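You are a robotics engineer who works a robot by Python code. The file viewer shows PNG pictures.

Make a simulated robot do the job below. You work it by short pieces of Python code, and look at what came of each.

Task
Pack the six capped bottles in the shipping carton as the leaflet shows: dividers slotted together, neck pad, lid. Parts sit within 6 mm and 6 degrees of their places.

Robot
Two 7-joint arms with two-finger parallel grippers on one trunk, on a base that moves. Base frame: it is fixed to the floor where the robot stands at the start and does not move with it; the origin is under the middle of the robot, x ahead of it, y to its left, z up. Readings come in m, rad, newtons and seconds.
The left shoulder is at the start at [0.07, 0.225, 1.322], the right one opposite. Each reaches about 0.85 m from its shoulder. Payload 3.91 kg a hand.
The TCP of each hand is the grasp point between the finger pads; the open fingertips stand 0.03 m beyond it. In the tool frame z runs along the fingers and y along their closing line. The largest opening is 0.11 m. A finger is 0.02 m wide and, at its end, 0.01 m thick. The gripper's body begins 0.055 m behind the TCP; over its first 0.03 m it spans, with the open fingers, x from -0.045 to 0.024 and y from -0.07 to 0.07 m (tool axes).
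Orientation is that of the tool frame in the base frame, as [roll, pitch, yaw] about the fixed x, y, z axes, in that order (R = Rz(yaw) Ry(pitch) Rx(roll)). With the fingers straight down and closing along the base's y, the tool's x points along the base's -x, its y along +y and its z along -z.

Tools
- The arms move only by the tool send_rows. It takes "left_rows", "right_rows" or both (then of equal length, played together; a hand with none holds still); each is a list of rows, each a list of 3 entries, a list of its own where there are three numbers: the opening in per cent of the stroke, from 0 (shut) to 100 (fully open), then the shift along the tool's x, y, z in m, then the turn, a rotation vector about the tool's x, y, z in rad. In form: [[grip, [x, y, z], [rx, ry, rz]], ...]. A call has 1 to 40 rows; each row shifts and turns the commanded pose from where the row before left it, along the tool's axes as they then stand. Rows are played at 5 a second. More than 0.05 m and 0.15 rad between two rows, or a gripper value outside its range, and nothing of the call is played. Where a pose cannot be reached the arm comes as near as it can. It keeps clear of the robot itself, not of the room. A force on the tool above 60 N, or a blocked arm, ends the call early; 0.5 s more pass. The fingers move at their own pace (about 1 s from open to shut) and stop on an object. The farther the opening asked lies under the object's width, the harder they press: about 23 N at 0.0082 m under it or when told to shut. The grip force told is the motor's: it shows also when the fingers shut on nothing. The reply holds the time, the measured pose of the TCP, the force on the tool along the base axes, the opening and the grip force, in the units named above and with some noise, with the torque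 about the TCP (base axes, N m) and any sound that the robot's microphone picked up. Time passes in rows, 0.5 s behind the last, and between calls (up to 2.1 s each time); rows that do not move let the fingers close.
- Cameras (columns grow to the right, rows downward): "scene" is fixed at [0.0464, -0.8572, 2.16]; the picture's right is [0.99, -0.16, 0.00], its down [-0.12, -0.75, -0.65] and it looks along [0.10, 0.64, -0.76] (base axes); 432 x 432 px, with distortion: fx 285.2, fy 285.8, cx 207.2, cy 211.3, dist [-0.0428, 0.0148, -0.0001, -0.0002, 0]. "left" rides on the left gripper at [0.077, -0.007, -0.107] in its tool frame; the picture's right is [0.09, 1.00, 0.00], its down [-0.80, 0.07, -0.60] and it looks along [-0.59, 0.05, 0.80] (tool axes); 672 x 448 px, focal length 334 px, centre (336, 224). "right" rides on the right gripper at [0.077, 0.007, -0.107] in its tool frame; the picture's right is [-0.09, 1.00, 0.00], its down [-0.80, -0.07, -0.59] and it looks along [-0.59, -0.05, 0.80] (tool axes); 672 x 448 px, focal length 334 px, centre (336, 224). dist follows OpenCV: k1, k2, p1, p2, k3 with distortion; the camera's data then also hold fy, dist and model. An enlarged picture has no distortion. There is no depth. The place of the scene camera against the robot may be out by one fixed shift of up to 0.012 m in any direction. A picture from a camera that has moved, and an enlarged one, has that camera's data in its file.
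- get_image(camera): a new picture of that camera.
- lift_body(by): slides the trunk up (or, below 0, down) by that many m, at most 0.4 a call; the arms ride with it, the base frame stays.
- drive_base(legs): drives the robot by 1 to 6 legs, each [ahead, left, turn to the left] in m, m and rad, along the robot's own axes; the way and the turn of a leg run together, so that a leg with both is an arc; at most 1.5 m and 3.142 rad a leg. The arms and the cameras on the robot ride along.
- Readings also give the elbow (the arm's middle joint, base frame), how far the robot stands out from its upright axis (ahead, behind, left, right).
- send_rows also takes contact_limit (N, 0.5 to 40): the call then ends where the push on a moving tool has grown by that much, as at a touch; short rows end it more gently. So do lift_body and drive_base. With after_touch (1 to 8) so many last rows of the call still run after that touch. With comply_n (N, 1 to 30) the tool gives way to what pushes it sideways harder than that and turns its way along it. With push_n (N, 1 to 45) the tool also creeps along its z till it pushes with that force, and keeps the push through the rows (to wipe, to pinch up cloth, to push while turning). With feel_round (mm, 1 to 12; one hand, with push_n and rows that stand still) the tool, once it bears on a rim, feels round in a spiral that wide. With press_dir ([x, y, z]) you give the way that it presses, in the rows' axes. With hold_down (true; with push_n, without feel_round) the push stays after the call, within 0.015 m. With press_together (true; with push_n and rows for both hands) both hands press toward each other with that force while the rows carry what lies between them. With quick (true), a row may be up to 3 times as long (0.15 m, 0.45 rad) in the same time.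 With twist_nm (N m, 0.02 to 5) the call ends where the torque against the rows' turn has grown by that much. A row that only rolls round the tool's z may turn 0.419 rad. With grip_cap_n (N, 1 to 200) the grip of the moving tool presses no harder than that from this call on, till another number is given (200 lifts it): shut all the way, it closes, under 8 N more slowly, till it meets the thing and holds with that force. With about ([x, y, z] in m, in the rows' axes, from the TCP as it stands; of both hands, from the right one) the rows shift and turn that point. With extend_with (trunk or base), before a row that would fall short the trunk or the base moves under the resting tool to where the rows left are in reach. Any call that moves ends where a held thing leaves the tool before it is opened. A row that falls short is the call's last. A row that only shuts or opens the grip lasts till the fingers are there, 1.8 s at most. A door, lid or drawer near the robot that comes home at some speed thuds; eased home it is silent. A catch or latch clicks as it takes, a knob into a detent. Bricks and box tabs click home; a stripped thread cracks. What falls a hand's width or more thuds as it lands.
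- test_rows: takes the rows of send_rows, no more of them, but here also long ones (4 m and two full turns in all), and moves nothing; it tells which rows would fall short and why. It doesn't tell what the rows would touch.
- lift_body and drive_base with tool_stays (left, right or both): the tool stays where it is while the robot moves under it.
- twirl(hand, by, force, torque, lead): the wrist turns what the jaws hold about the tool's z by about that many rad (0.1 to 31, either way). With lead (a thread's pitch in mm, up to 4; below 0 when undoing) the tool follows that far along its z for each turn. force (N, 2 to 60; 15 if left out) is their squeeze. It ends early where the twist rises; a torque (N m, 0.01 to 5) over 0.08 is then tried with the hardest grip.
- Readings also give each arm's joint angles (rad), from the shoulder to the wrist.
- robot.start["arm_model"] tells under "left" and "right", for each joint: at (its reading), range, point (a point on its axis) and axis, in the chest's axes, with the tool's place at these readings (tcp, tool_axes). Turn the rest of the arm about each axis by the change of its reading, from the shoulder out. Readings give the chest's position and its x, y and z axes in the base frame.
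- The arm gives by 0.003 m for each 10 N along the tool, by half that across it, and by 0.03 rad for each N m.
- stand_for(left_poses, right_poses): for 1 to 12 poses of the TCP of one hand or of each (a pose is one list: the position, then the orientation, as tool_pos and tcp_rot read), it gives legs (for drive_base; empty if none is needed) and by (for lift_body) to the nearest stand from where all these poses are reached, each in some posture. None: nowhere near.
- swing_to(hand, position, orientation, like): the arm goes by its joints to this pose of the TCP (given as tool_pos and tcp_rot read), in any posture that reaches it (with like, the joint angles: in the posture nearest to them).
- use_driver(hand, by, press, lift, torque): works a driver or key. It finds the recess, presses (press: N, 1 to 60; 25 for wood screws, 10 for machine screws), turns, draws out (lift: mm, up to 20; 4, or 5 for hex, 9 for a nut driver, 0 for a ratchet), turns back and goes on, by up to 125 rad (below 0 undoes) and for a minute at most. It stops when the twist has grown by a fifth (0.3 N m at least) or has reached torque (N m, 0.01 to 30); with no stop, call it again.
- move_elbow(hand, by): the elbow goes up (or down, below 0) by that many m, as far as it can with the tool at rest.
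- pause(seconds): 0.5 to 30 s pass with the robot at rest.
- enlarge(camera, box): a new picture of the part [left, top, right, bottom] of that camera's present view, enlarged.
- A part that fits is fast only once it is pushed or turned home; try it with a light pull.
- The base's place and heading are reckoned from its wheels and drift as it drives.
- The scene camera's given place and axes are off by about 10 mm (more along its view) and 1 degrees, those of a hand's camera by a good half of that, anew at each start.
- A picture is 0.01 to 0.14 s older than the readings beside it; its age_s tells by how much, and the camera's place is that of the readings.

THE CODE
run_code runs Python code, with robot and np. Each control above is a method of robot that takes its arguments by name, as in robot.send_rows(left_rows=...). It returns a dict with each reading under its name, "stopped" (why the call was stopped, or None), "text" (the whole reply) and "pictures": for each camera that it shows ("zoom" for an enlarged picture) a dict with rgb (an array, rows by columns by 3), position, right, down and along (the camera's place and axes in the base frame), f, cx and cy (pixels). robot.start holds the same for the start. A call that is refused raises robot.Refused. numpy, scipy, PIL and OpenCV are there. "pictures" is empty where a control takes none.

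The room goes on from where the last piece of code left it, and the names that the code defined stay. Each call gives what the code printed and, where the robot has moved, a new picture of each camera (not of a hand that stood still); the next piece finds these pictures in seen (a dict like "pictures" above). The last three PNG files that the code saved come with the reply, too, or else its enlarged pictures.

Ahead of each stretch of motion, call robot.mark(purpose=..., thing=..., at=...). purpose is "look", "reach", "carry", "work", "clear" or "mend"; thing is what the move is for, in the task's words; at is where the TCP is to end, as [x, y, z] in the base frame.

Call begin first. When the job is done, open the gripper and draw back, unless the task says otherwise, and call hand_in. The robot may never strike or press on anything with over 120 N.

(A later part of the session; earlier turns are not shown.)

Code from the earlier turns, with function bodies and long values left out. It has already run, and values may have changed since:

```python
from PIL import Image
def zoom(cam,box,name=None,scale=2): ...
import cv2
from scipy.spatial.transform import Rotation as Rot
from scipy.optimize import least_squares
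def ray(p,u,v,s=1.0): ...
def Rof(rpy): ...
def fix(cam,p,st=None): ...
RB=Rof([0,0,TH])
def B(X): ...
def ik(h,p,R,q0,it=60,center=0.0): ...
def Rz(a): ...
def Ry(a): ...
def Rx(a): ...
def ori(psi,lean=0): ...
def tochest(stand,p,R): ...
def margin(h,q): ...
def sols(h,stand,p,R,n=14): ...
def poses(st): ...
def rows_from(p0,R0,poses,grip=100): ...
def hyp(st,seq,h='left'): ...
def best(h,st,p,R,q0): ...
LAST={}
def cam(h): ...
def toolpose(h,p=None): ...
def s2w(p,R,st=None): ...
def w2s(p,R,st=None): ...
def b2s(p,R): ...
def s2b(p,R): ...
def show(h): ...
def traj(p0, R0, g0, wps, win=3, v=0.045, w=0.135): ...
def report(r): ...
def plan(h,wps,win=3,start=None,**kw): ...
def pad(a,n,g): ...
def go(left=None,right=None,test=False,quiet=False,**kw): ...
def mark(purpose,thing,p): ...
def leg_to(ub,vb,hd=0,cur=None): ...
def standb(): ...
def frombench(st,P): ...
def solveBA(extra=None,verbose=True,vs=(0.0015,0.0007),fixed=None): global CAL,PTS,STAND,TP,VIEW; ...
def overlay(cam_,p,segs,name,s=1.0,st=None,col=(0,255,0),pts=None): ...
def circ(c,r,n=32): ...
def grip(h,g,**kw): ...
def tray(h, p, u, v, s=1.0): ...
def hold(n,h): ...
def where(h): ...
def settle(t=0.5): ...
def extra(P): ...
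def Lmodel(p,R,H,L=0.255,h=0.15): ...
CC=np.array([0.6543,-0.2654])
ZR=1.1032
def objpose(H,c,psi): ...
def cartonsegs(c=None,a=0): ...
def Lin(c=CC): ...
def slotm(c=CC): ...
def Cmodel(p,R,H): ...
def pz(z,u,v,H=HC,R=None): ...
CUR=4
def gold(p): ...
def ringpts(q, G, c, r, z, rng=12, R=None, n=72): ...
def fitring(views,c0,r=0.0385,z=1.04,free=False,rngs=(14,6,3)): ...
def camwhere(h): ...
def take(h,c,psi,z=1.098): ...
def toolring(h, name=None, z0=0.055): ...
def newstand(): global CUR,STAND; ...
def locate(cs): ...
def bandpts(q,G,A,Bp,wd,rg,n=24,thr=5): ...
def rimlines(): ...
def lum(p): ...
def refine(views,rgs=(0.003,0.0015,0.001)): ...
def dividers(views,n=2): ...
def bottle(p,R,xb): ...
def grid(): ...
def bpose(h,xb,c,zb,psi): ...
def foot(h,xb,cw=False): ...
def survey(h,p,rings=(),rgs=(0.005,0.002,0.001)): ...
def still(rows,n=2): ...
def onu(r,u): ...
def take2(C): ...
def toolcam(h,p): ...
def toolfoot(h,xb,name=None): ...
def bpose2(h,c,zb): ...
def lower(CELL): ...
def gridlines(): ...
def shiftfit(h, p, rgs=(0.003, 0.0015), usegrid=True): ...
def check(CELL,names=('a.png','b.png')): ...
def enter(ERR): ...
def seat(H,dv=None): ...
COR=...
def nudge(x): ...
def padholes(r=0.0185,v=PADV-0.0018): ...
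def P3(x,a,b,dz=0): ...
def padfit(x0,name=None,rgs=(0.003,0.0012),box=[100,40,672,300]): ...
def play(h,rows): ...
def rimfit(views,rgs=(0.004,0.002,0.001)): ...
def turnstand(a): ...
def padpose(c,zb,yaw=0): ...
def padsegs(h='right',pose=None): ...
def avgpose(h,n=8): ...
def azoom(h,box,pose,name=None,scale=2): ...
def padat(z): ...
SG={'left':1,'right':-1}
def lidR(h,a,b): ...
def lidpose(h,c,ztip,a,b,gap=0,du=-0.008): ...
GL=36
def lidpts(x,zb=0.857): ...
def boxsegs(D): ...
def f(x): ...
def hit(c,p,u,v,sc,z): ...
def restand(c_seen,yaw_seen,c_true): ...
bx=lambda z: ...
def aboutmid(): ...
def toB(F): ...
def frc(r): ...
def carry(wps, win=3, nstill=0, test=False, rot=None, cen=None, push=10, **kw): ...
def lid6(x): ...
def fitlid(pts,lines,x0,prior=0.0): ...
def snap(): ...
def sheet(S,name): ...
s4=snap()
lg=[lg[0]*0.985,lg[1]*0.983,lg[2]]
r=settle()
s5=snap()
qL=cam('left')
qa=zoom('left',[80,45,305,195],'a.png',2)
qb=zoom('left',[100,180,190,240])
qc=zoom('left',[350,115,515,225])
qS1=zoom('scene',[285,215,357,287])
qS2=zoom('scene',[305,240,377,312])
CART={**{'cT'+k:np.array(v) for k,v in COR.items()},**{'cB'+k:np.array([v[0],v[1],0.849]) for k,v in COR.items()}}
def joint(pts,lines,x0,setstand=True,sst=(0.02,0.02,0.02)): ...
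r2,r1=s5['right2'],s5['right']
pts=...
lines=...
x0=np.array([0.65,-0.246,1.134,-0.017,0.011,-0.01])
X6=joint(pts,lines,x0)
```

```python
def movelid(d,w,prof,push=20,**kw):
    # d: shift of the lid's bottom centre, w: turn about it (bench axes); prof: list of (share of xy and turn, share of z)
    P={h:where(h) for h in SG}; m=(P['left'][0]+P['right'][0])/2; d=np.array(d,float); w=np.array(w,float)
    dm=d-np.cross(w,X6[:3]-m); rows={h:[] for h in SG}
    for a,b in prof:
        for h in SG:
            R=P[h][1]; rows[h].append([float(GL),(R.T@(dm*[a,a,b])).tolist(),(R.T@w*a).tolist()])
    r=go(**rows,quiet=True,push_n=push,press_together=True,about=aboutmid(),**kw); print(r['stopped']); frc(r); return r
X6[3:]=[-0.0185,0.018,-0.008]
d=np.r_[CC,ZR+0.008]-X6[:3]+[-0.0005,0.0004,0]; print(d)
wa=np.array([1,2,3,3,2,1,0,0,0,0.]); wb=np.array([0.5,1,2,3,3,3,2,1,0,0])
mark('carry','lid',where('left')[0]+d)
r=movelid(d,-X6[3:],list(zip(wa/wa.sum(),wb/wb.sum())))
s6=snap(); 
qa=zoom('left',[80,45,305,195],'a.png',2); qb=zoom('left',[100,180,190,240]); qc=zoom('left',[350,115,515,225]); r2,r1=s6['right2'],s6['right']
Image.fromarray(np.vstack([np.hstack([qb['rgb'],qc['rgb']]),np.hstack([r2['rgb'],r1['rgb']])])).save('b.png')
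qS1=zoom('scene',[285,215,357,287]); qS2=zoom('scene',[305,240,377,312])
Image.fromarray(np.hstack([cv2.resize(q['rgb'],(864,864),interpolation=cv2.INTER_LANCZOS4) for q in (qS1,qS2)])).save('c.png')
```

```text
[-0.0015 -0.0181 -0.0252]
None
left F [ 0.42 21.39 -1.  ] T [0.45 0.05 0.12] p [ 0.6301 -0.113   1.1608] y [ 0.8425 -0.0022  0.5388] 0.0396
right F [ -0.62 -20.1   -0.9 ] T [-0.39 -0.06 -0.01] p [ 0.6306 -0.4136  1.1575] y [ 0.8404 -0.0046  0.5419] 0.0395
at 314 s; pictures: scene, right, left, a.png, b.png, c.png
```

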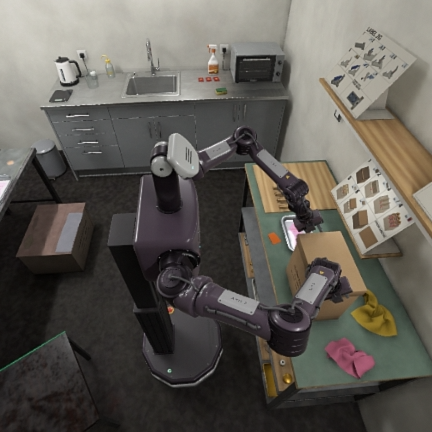

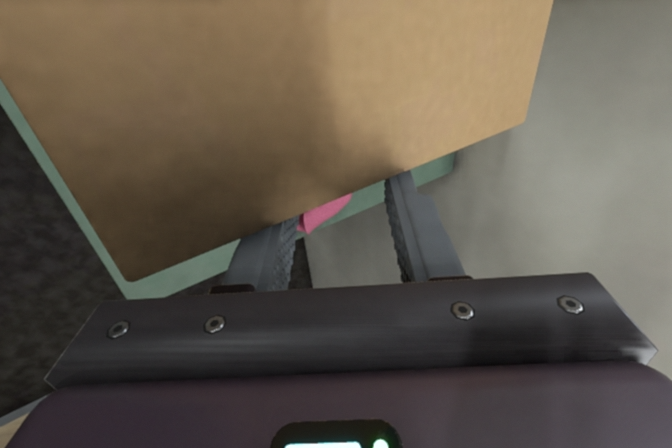

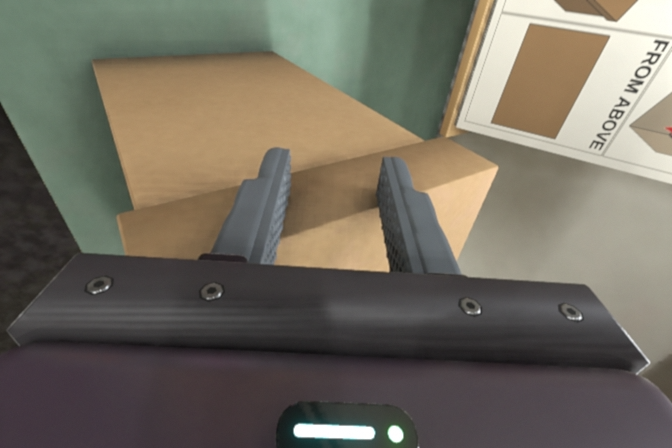

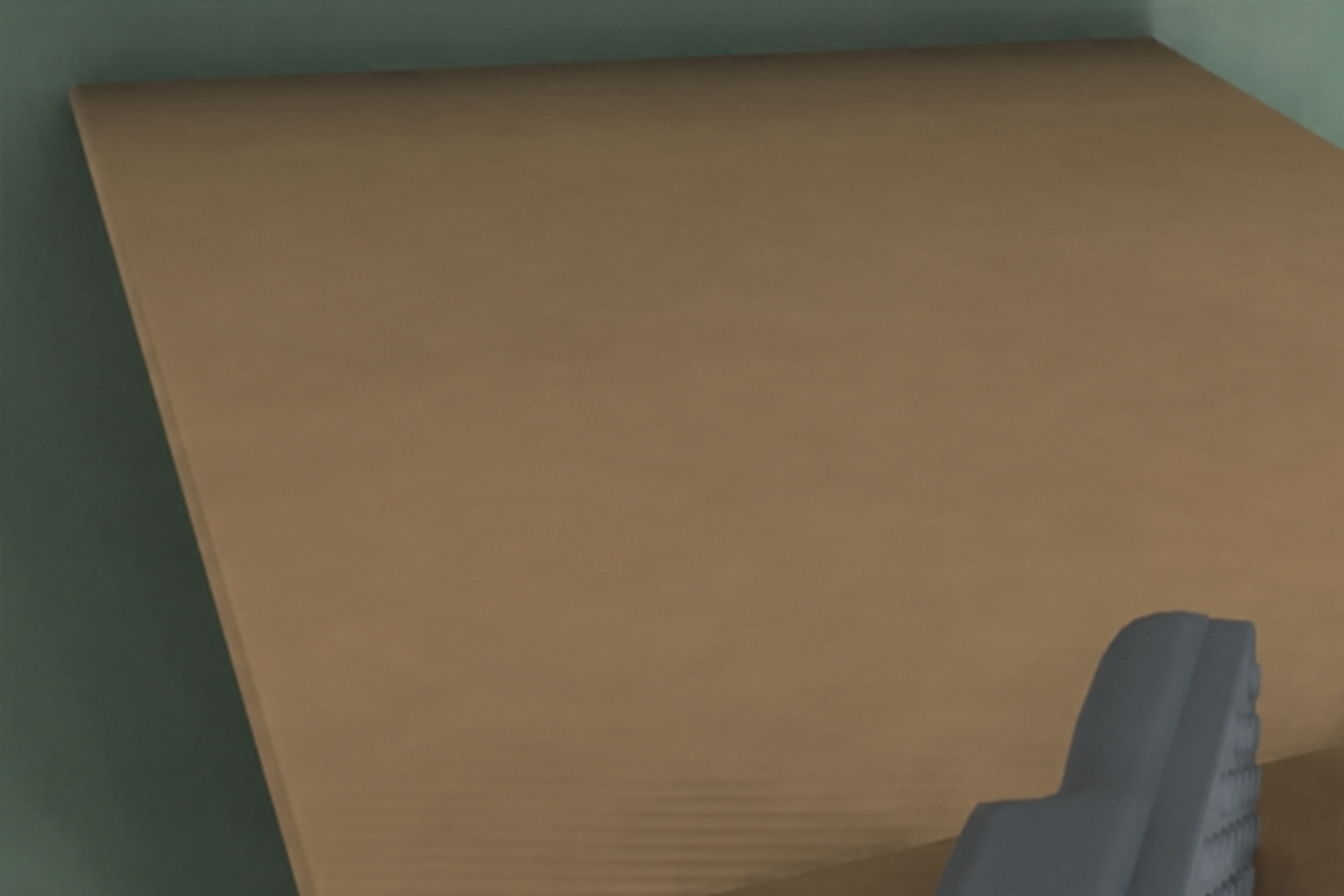

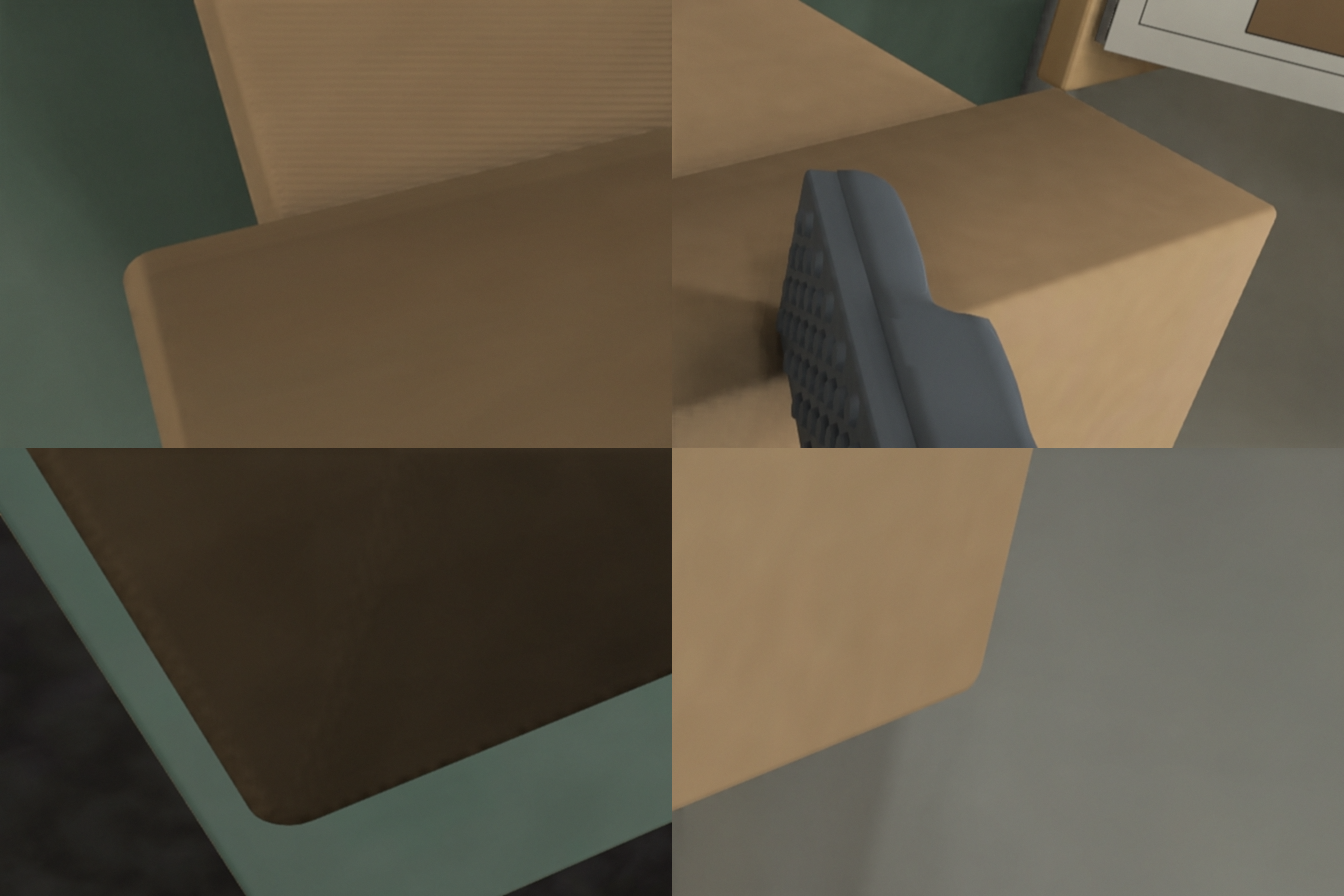

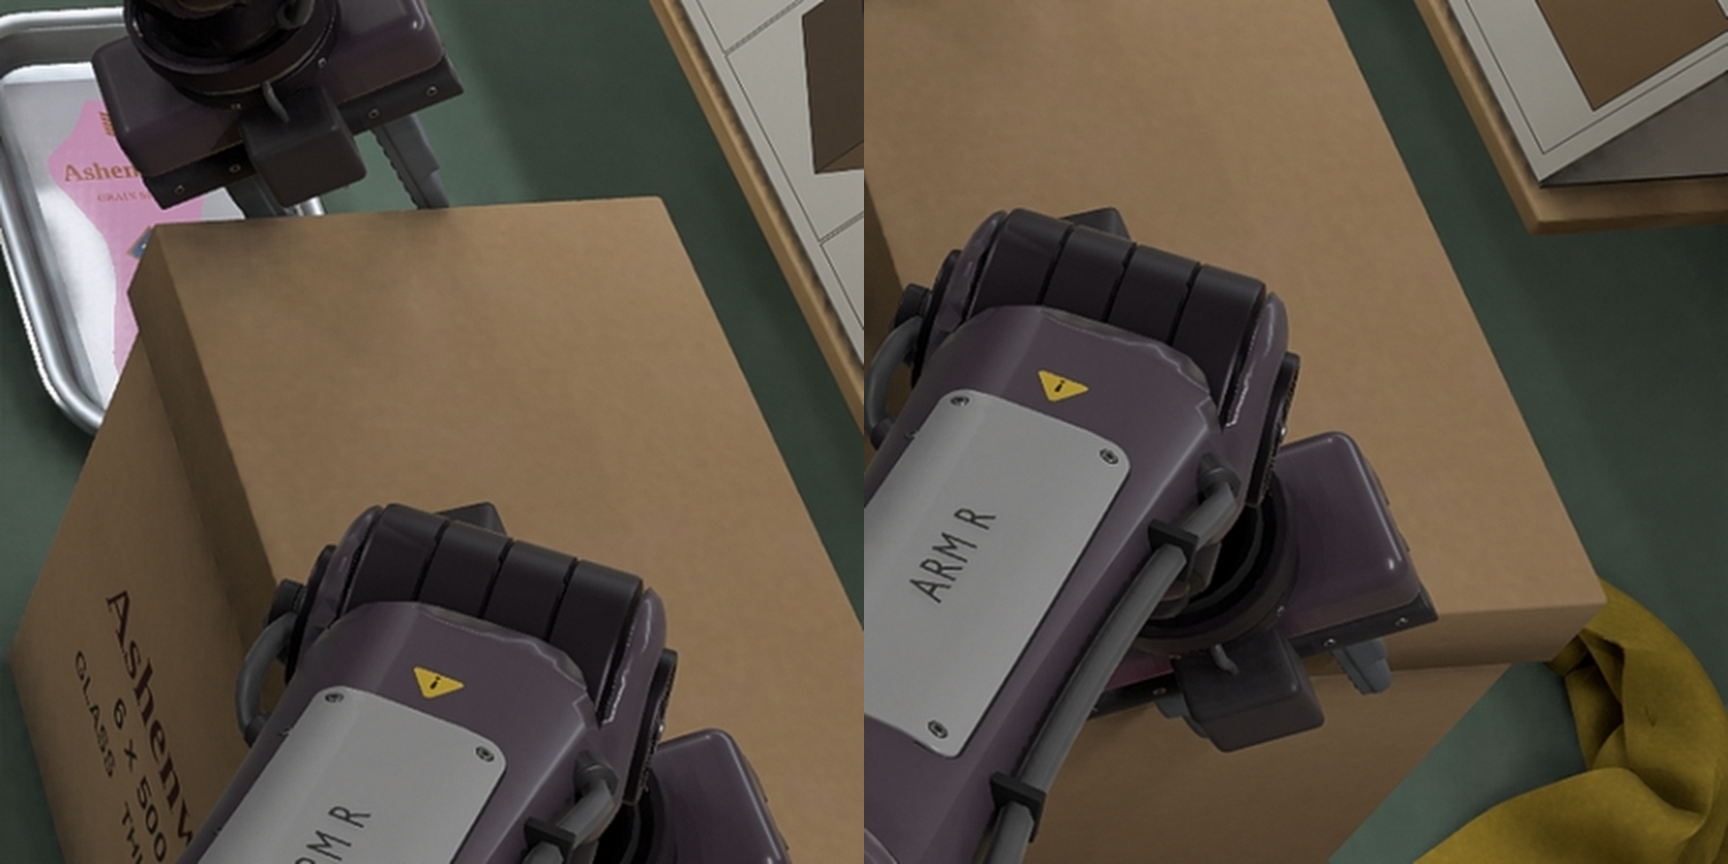

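```python
pts=[('left',qa,2,'cBnl',68,89),('left',qa,2,'cBfl',1153,38),('left',qb,1,'Bnl',118,258),('left',qc,1,'Bfl',388,87),('left',qc,1,'Tfl',608,210),
     ('right',r2,1,'Tnr',266,386),('right',r1,1,'Tfr',307,238),
     ('scene',qS1,2,'Tnl',152,224),('scene',qS1,2,'Tfl',659,196),('scene',qS1,2,'Bnl',127,291),('scene',qS1,2,'cBnl',9,655),
     ('scene',qS2,2,'Tfr',742,601),('scene',qS2,2,'Bfr',683,660)]
lines=[('left',qa,2,'cBnl','cTnl',300,895),('left',qa,2,'cBfl','cTfl',1343,149),('left',qb,1,'cBnl','cTnl',259,223),('left',qc,1,'cBfl','cTfl',127,0),('left',qc,1,'cBfl','cTfl',305,105),
       ('left',qb,1,'Bnl','Bfl',671,127),('left',qb,1,'Bnl','Tnl',162,447),('left',qc,1,'Bnl','Bfl',0,178),('left',qc,1,'Tfl','Tfr',501,447),
       ('right',r2,1,'Tnr','Tnl',26,0),('right',r2,1,'Tnr','Tfr',671,225),('right',r1,1,'Tfr','Tfl',360,0),('right',r1,1,'Tnr','Tfr',0,362)]
sl=[('scene',qS1,2,'cBnl','cTnl',138,333),('scene',qS2,2,'cBfr','cTfr',647,663),('scene',qS2,2,'cBfr','cTfr',466,863)]
# the scene camera does not move, so the rim corners picked a moment ago still hold
old=[('scene',qS1,2,'cTnl',145,319),('scene',qS2,2,'cTfr',657,654)]
x0=np.r_[CC,ZR+0.008,0,0,0]
print('without scene'); xa=joint([p for p in pts if p[0]!='scene'],lines,x0,False,sst=(0.002,0.002,0.005))
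print('all'); X6=joint(pts+old,lines+sl,x0,False,sst=(0.002,0.002,0.005))
for x in (xa,X6): D=lid6(x); print({n:np.round((D['B'+n]-CART['cT'+n])*1000,1).tolist() for n in COR})
```

```text
without scene
lid - carton mm [-0.4  0.1  7.8] rot mrad [ 1.9  6.  -3.3] sd [0.9 0.7 1.  5.3 9.5 6.5]
stand [ 0.1 -0.5  1.2] L [-0.1  0.5 -0.3  1.4  0.7  0.8] R [ 0.2 -0.8 -0.1 -0.2 -0.  -0.7] S [0. 0. 0. 0. 0. 0.] max res 0.7
all
lid - carton mm [-0.8  0.6  7.7] rot mrad [ 0.   5.7 -4.8] sd [0.4 0.4 0.7 4.5 4.2 2.7]
stand [-0.3 -0.1  0.1] L [-0.1  0.6 -0.9  0.1  0.   0.7] R [ 0.  -0.6  0.1 -0.3 -0.2 -0.9] S [-0.9 -2.3  3.4  0.9  0.8 -0.7] max res 1.8
{'nl': [-6.4, 7.2, 8.6], 'nr': [-7.3, -6.3, 8.1], 'fl': [6.5, 6.5, 7.4], 'fr': [5.6, -6.9, 6.9]}
{'nl': [-6.6, 7.7, 8.3], 'nr': [-7.9, -5.7, 8.3], 'fl': [6.3, 6.8, 7.2], 'fr': [5.0, -6.6, 7.2]}
at 314 s; pictures: none, as the robot has not moved
```

```python
p0={h:where(h)[0] for h in SG}
wb=np.array([1,2,3,3,4,5,5,5,5,5,4,3,2,1.5,1.5,0]); wa=np.zeros(len(wb)); wa[:2]=0.5
print(wb.sum())
mark('work','lid',p0['left']+[0,0,-0.048])
try:
    r=movelid([0.0006,-0.0003,-0.050],[0,-0.004,0.003],list(zip(wa,wb/wb.sum())),contact_limit=8)
    print({h:np.round(where(h)[0]-p0[h],4) for h in SG}); print(r['text'][-400:])
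    s7=snap(); sheet([s6,s7],'a.png')
    qS1=zoom('scene',[275,220,375,320],'c.png',2.2)
except robot.Refused as e: print('refused',e)
```

```text
50.0
None
left F [-1.61 19.98  3.6 ] T [0.42 0.04 0.2 ] p [ 0.6304 -0.1141  1.1134] y [0.8375 0.0016 0.5465] 0.0396
right F [ -0.91 -19.35   5.9 ] T [-0.41  0.07 -0.05] p [ 0.6315 -0.4135  1.1092] y [ 0.8354 -0.002   0.5496] 0.0395
{'left': array([ 0.0003, -0.0011, -0.0474]), 'right': array([ 0.0009,  0.0002, -0.0483])}
 tool's z of: [4.189, -4.887]
right joints allow a turn about the tool's z of: [6.283, -1.047]
trunk travel left (down, up): [-0.927, 0.013]
robot x, y, heading: [-0.0794, -0.2191, -0.237]
stands out: [0.687, 0.265, 0.433, 0.454]
chest position: [-0.0756, -0.2219, 1.4314]
chest axes: [[0.9724, -0.2335, -0.0034], [0.2335, 0.9724, 0.0001], [0.0033, -0.0009, 1.0]]
stops so far: 1, the hardest at 67 N
at 317 s; pictures: scene, right, left, a.png, c.png
```

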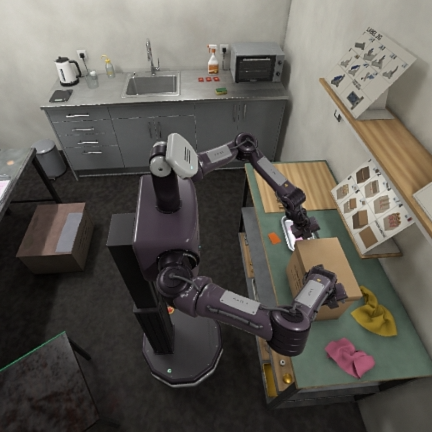

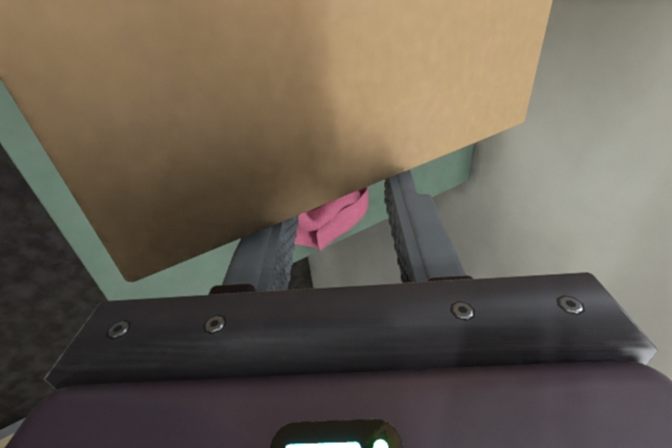

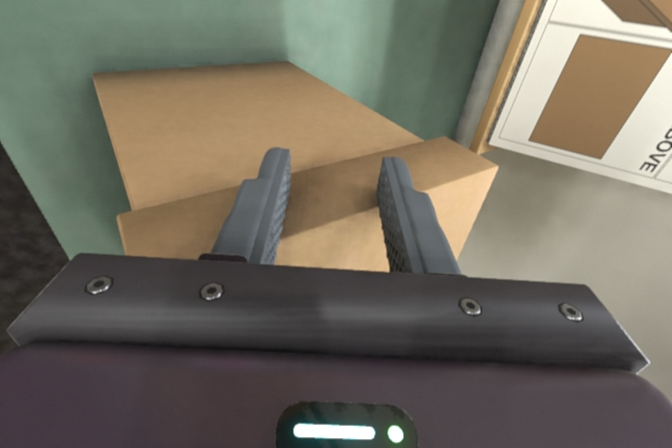

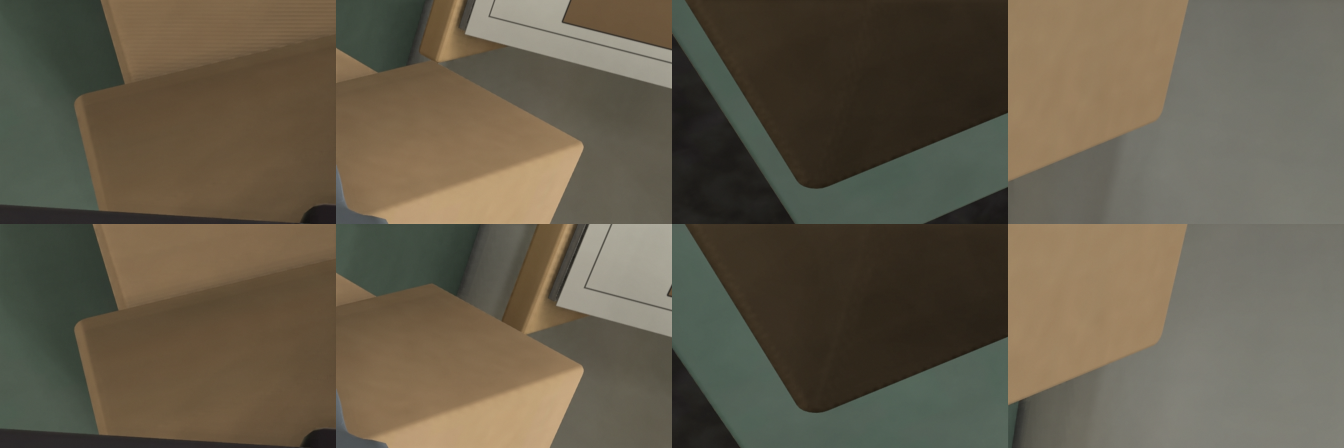

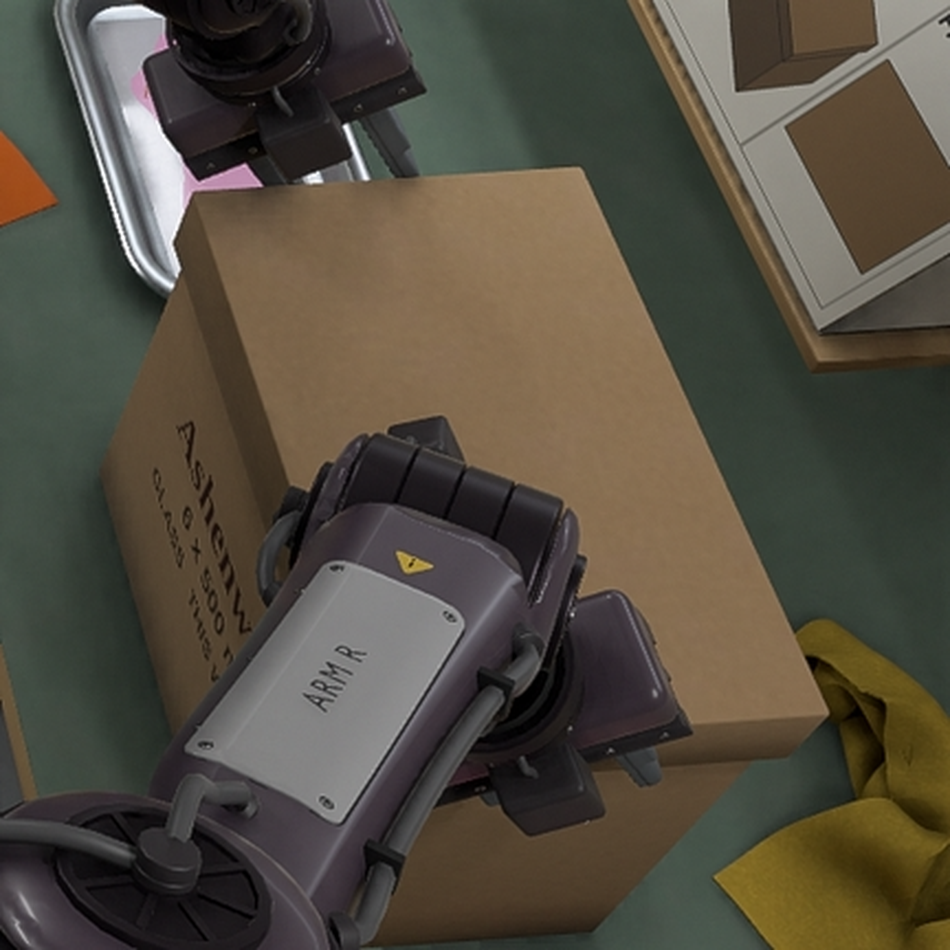

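```python
qa=zoom('left',[80,45,305,195],'a.png',2); qb=zoom('left',[100,180,190,240]); qc=zoom('left',[350,115,515,225]); r2,r1=s7['right2'],s7['right']
Image.fromarray(np.vstack([np.hstack([qb['rgb'],qc['rgb']]),np.hstack([r2['rgb'],r1['rgb']])])).save('b.png')
qS1=zoom('scene',[285,215,357,287]); qS2=zoom('scene',[305,240,377,312])
Image.fromarray(np.hstack([cv2.resize(q['rgb'],(864,864),interpolation=cv2.INTER_LANCZOS4) for q in (qS1,qS2)])).save('c.png')
```

```text
at 317 s; pictures: a.png, b.png, c.png
```

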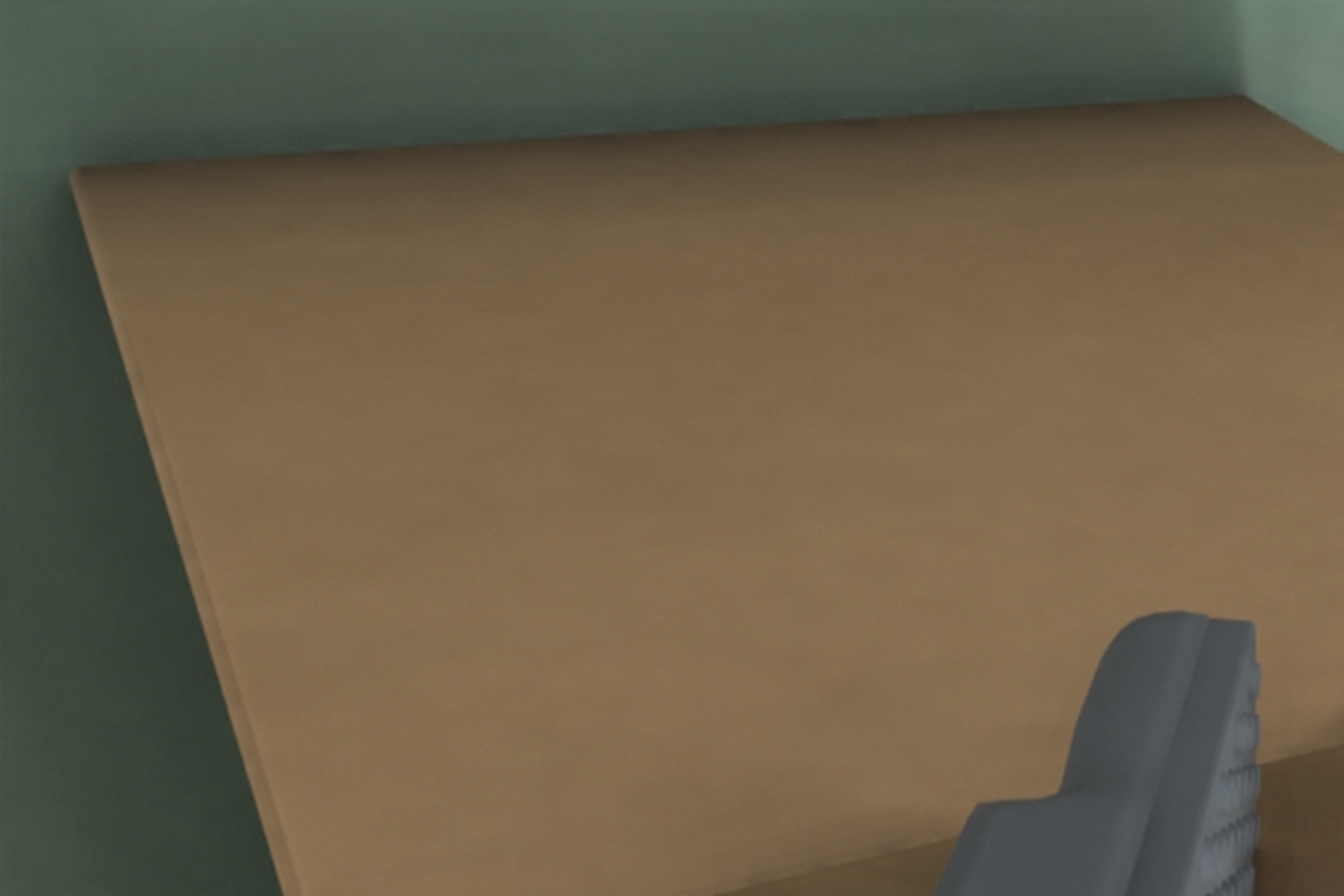

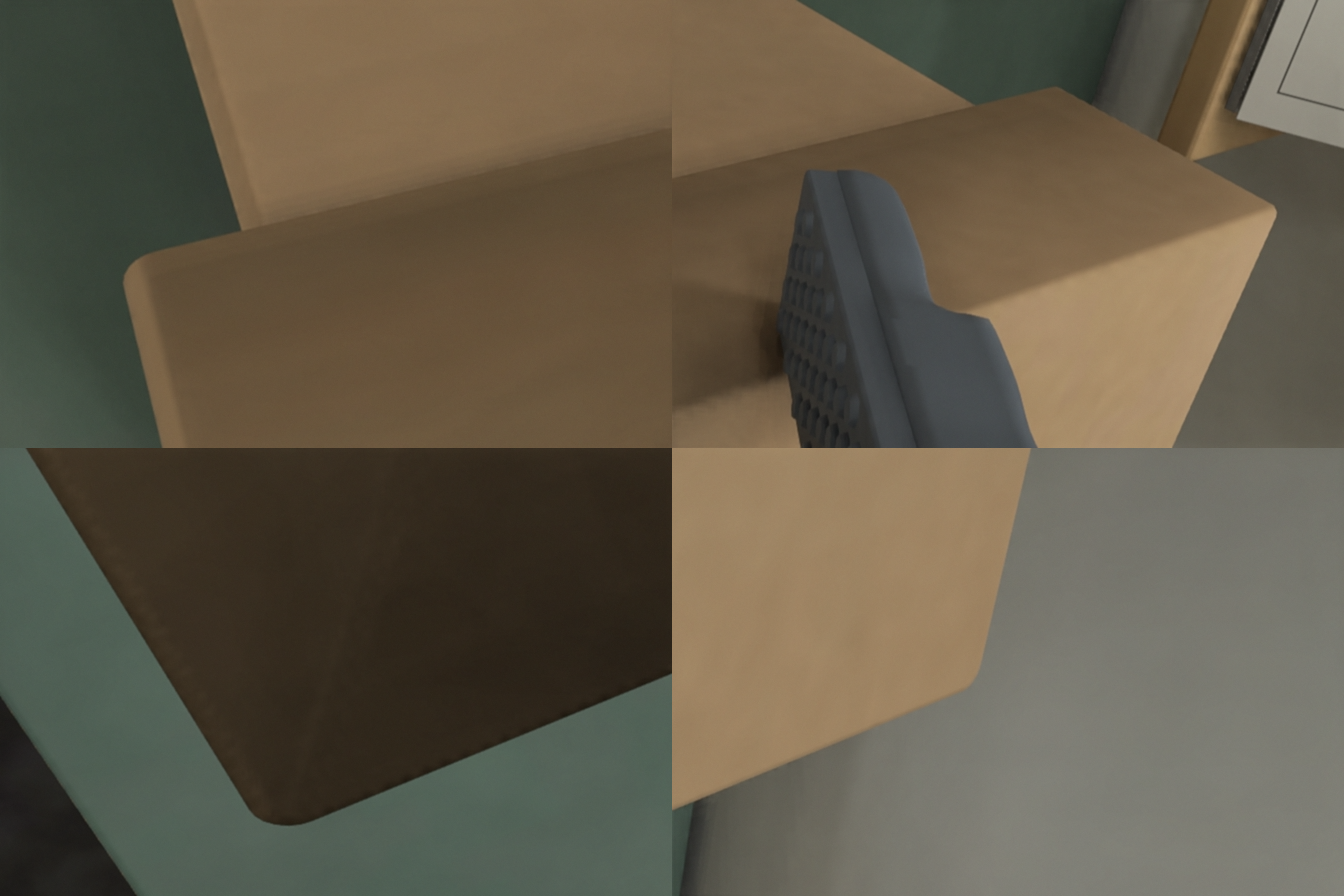

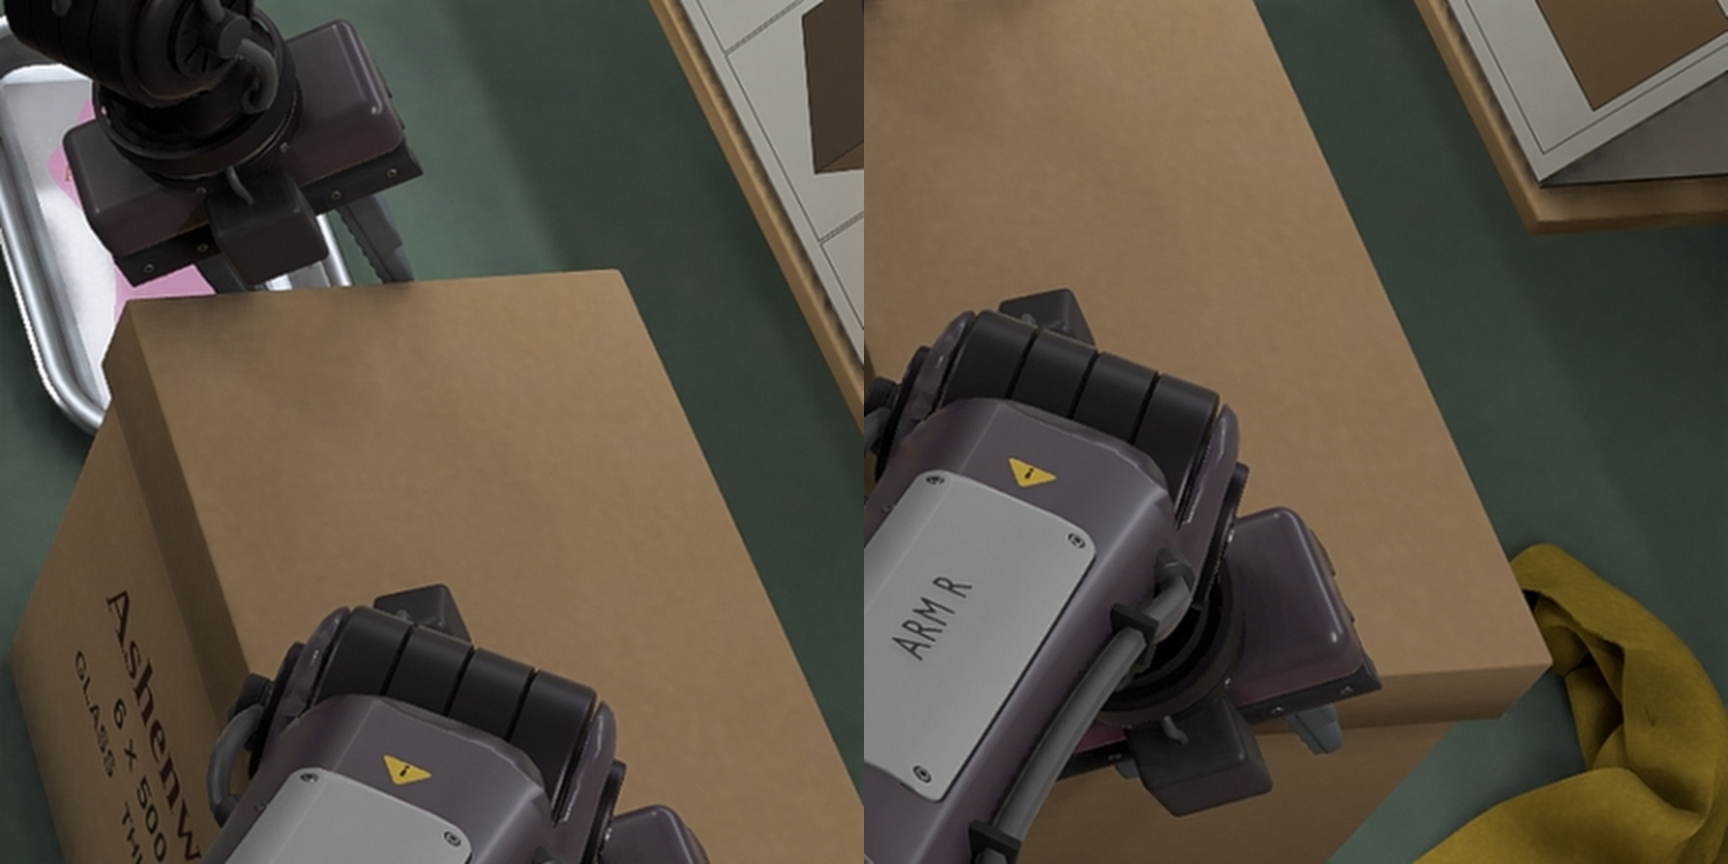

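```python
pts=[('left',qa,2,'cBnl',68,168),('left',qa,2,'cBfl',1244,95),('left',qb,1,'Bnl',118,259),('left',qc,1,'Bfl',388,86),('left',qc,1,'Tfl',608,210),
     ('right',r2,1,'Tnr',266,386),('right',r1,1,'Tfr',305,238),
     ('scene',qS1,2,'Tnl',127,300),('scene',qS1,2,'Tfl',619,268),('scene',qS1,2,'Bnl',103,363),('scene',qS1,2,'cBnl',9,655),
     ('scene',qS2,2,'Tfr',689,663),('scene',qS2,2,'Bfr',634,717)]
lines=[('left',qa,2,'cBnl','cTnl',283,895),('left',qa,2,'cBfl','cTfl',1343,152),('left',qb,1,'cBnl','cTnl',242,229),('left',qc,1,'cBfl','cTfl',125,0),('left',qc,1,'cBfl','cTfl',303,104),
       ('left',qb,1,'Bnl','Bfl',671,128),('left',qb,1,'Bnl','Tnl',162,447),('left',qc,1,'Bnl','Bfl',0,178),('left',qc,1,'Tfl','Tfr',501,447),
       ('right',r2,1,'Tnr','Tnl',26,0),('right',r2,1,'Tnr','Tfr',671,225),('right',r1,1,'Tfr','Tfl',358,0),('right',r1,1,'Tnr','Tfr',0,361)]
X6=joint(pts+old,lines+sl,np.r_[CC,ZR-0.039,0,0,0],False,sst=(0.002,0.002,0.005))
D=lid6(X6); print({n:np.round((D['T'+n]-CART['cT'+n])*1000,1).tolist() for n in COR})
```

```text
lid - carton mm [  0.5   0.  -38.5] rot mrad [-0.6 -1.  -1.3] sd [0.4 0.4 0.7 4.5 4.2 2.7]
stand [ 0.7 -0.5  0.7] L [-0.1  1.   0.2 -0.4  0.1  0.9] R [ 0.3 -1.5  0.2 -0.6 -0.5 -0.9] S [-1.4 -2.2  3.6  0.7  0.6 -0.7] max res 2.0
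{'nl': [-5.8, 6.9, 3.9], 'nr': [-6.2, -6.6, 4.1], 'fl': [7.1, 6.6, 4.1], 'fr': [6.7, -6.8, 4.3]}
at 317 s; pictures: none, as the robot has not moved
```

```python
rows={}
for h in SG:
    p,R=where(h); s=SG[h]
    rows[h]=still(plan(h,[dict(p=p+[0,s*0.016,0.001],R=R,g=GL,t=4),dict(p=p+[-0.03,s*0.045,0.045],g=70,t=3),dict(p=p+[-0.15,s*0.09,0.10],g=100,t=5)],win=2),1)
go(**rows,test=True)
mark('clear','lid',where('left')[0]+[-0.15,0.09,0.10])
r=go(**rows,quiet=True); print(r['stopped']); frc(r)
qS=zoom('scene',[272,220,372,320]); overlay('scene',qS,boxsegs(lid6(np.r_[CC,ZR-0.0389,0,0,0]))[1:2],'a.png',2.2)
s_=robot.start['pictures']['scene']['rgb']; n_=cam('scene')['rgb']
Image.fromarray(np.hstack([cv2.resize(x,(864,864),interpolation=cv2.INTER_LANCZOS4) for x in (s_,n_)])).save('b.png')
```

```text
15 rows; every row is in reach
None
left F [-0.44 -0.72 -0.2 ] T [ 0.   -0.01  0.01] p [ 0.4829 -0.0294  1.2095] y [ 0.8373 -0.0041  0.5467] 0.1098
right F [0.73 0.38 0.1 ] T [-0.01  0.03  0.03] p [ 0.4837 -0.4951  1.2044] y [ 0.8364 -0.0017  0.5481] 0.1098
at 321 s; pictures: scene, right, left, a.png, b.png
```

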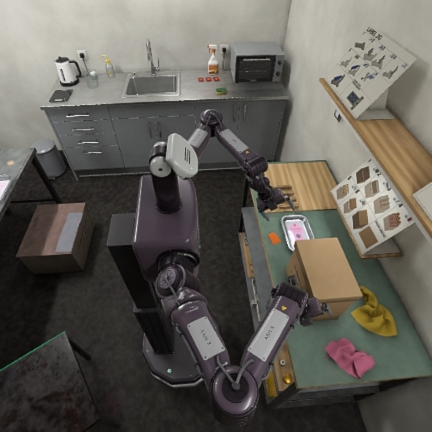

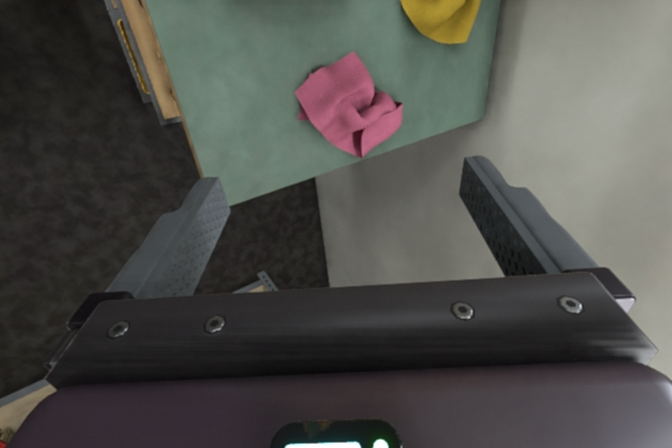

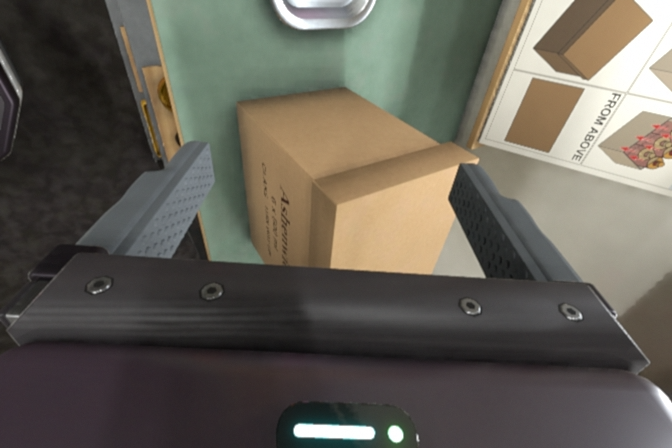

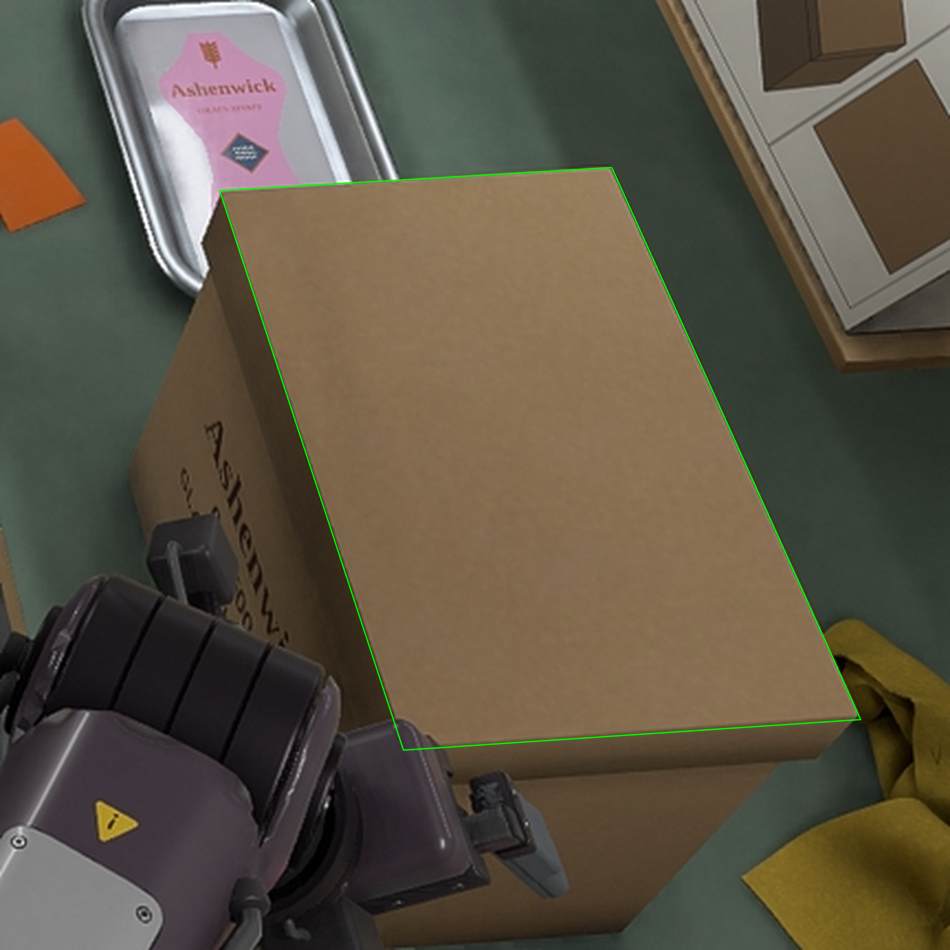

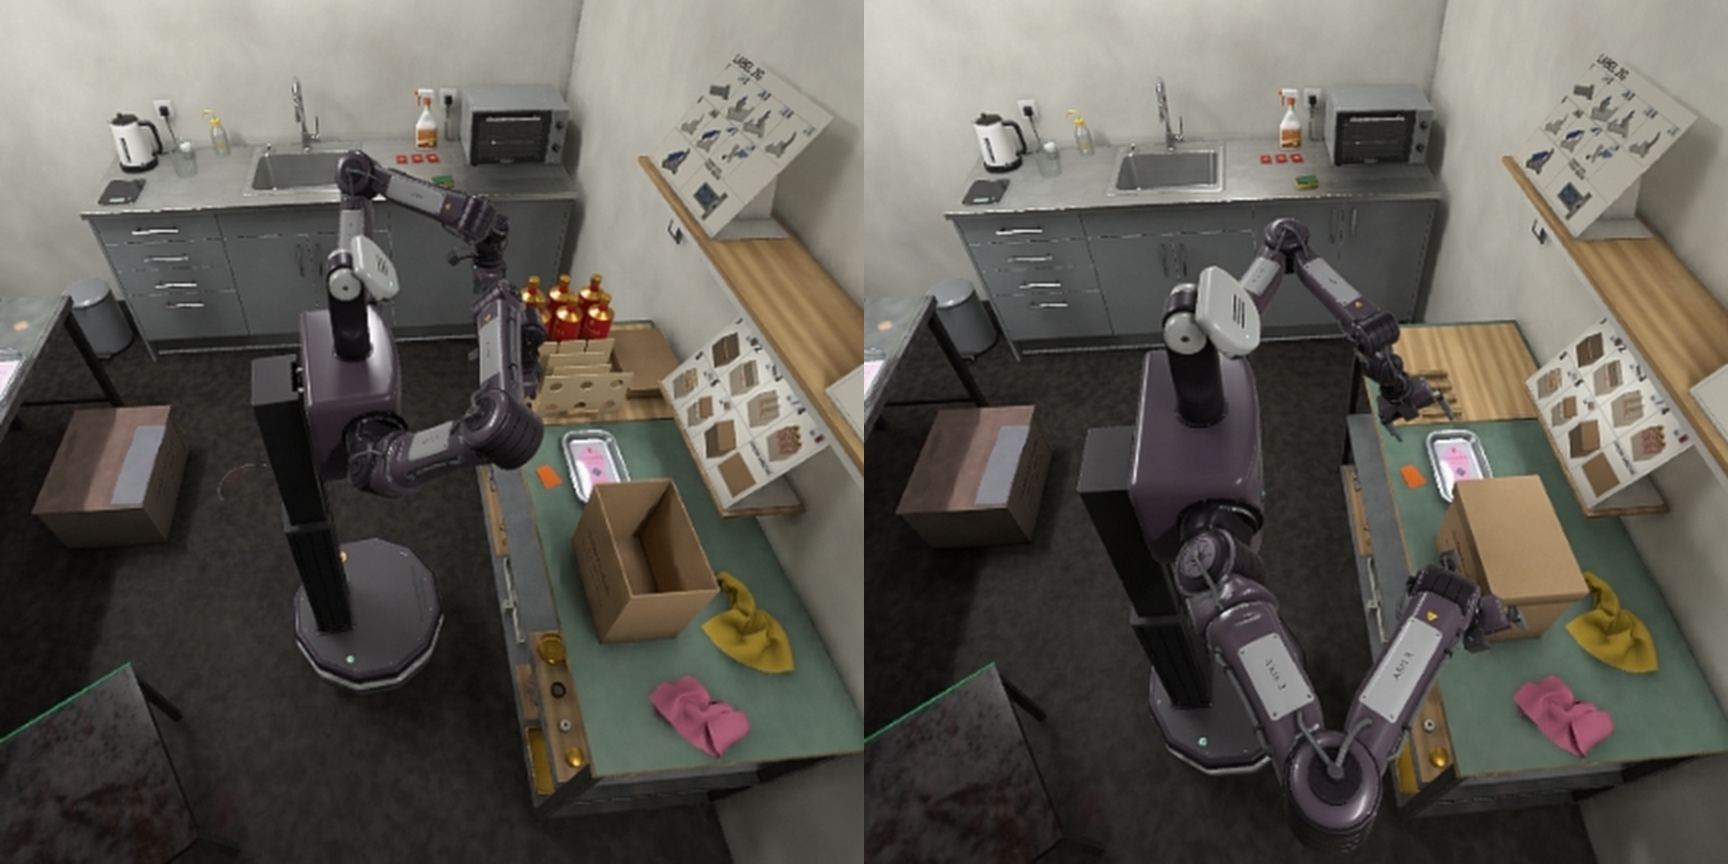

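Request:
hand_in()

```text
Handed in.
```

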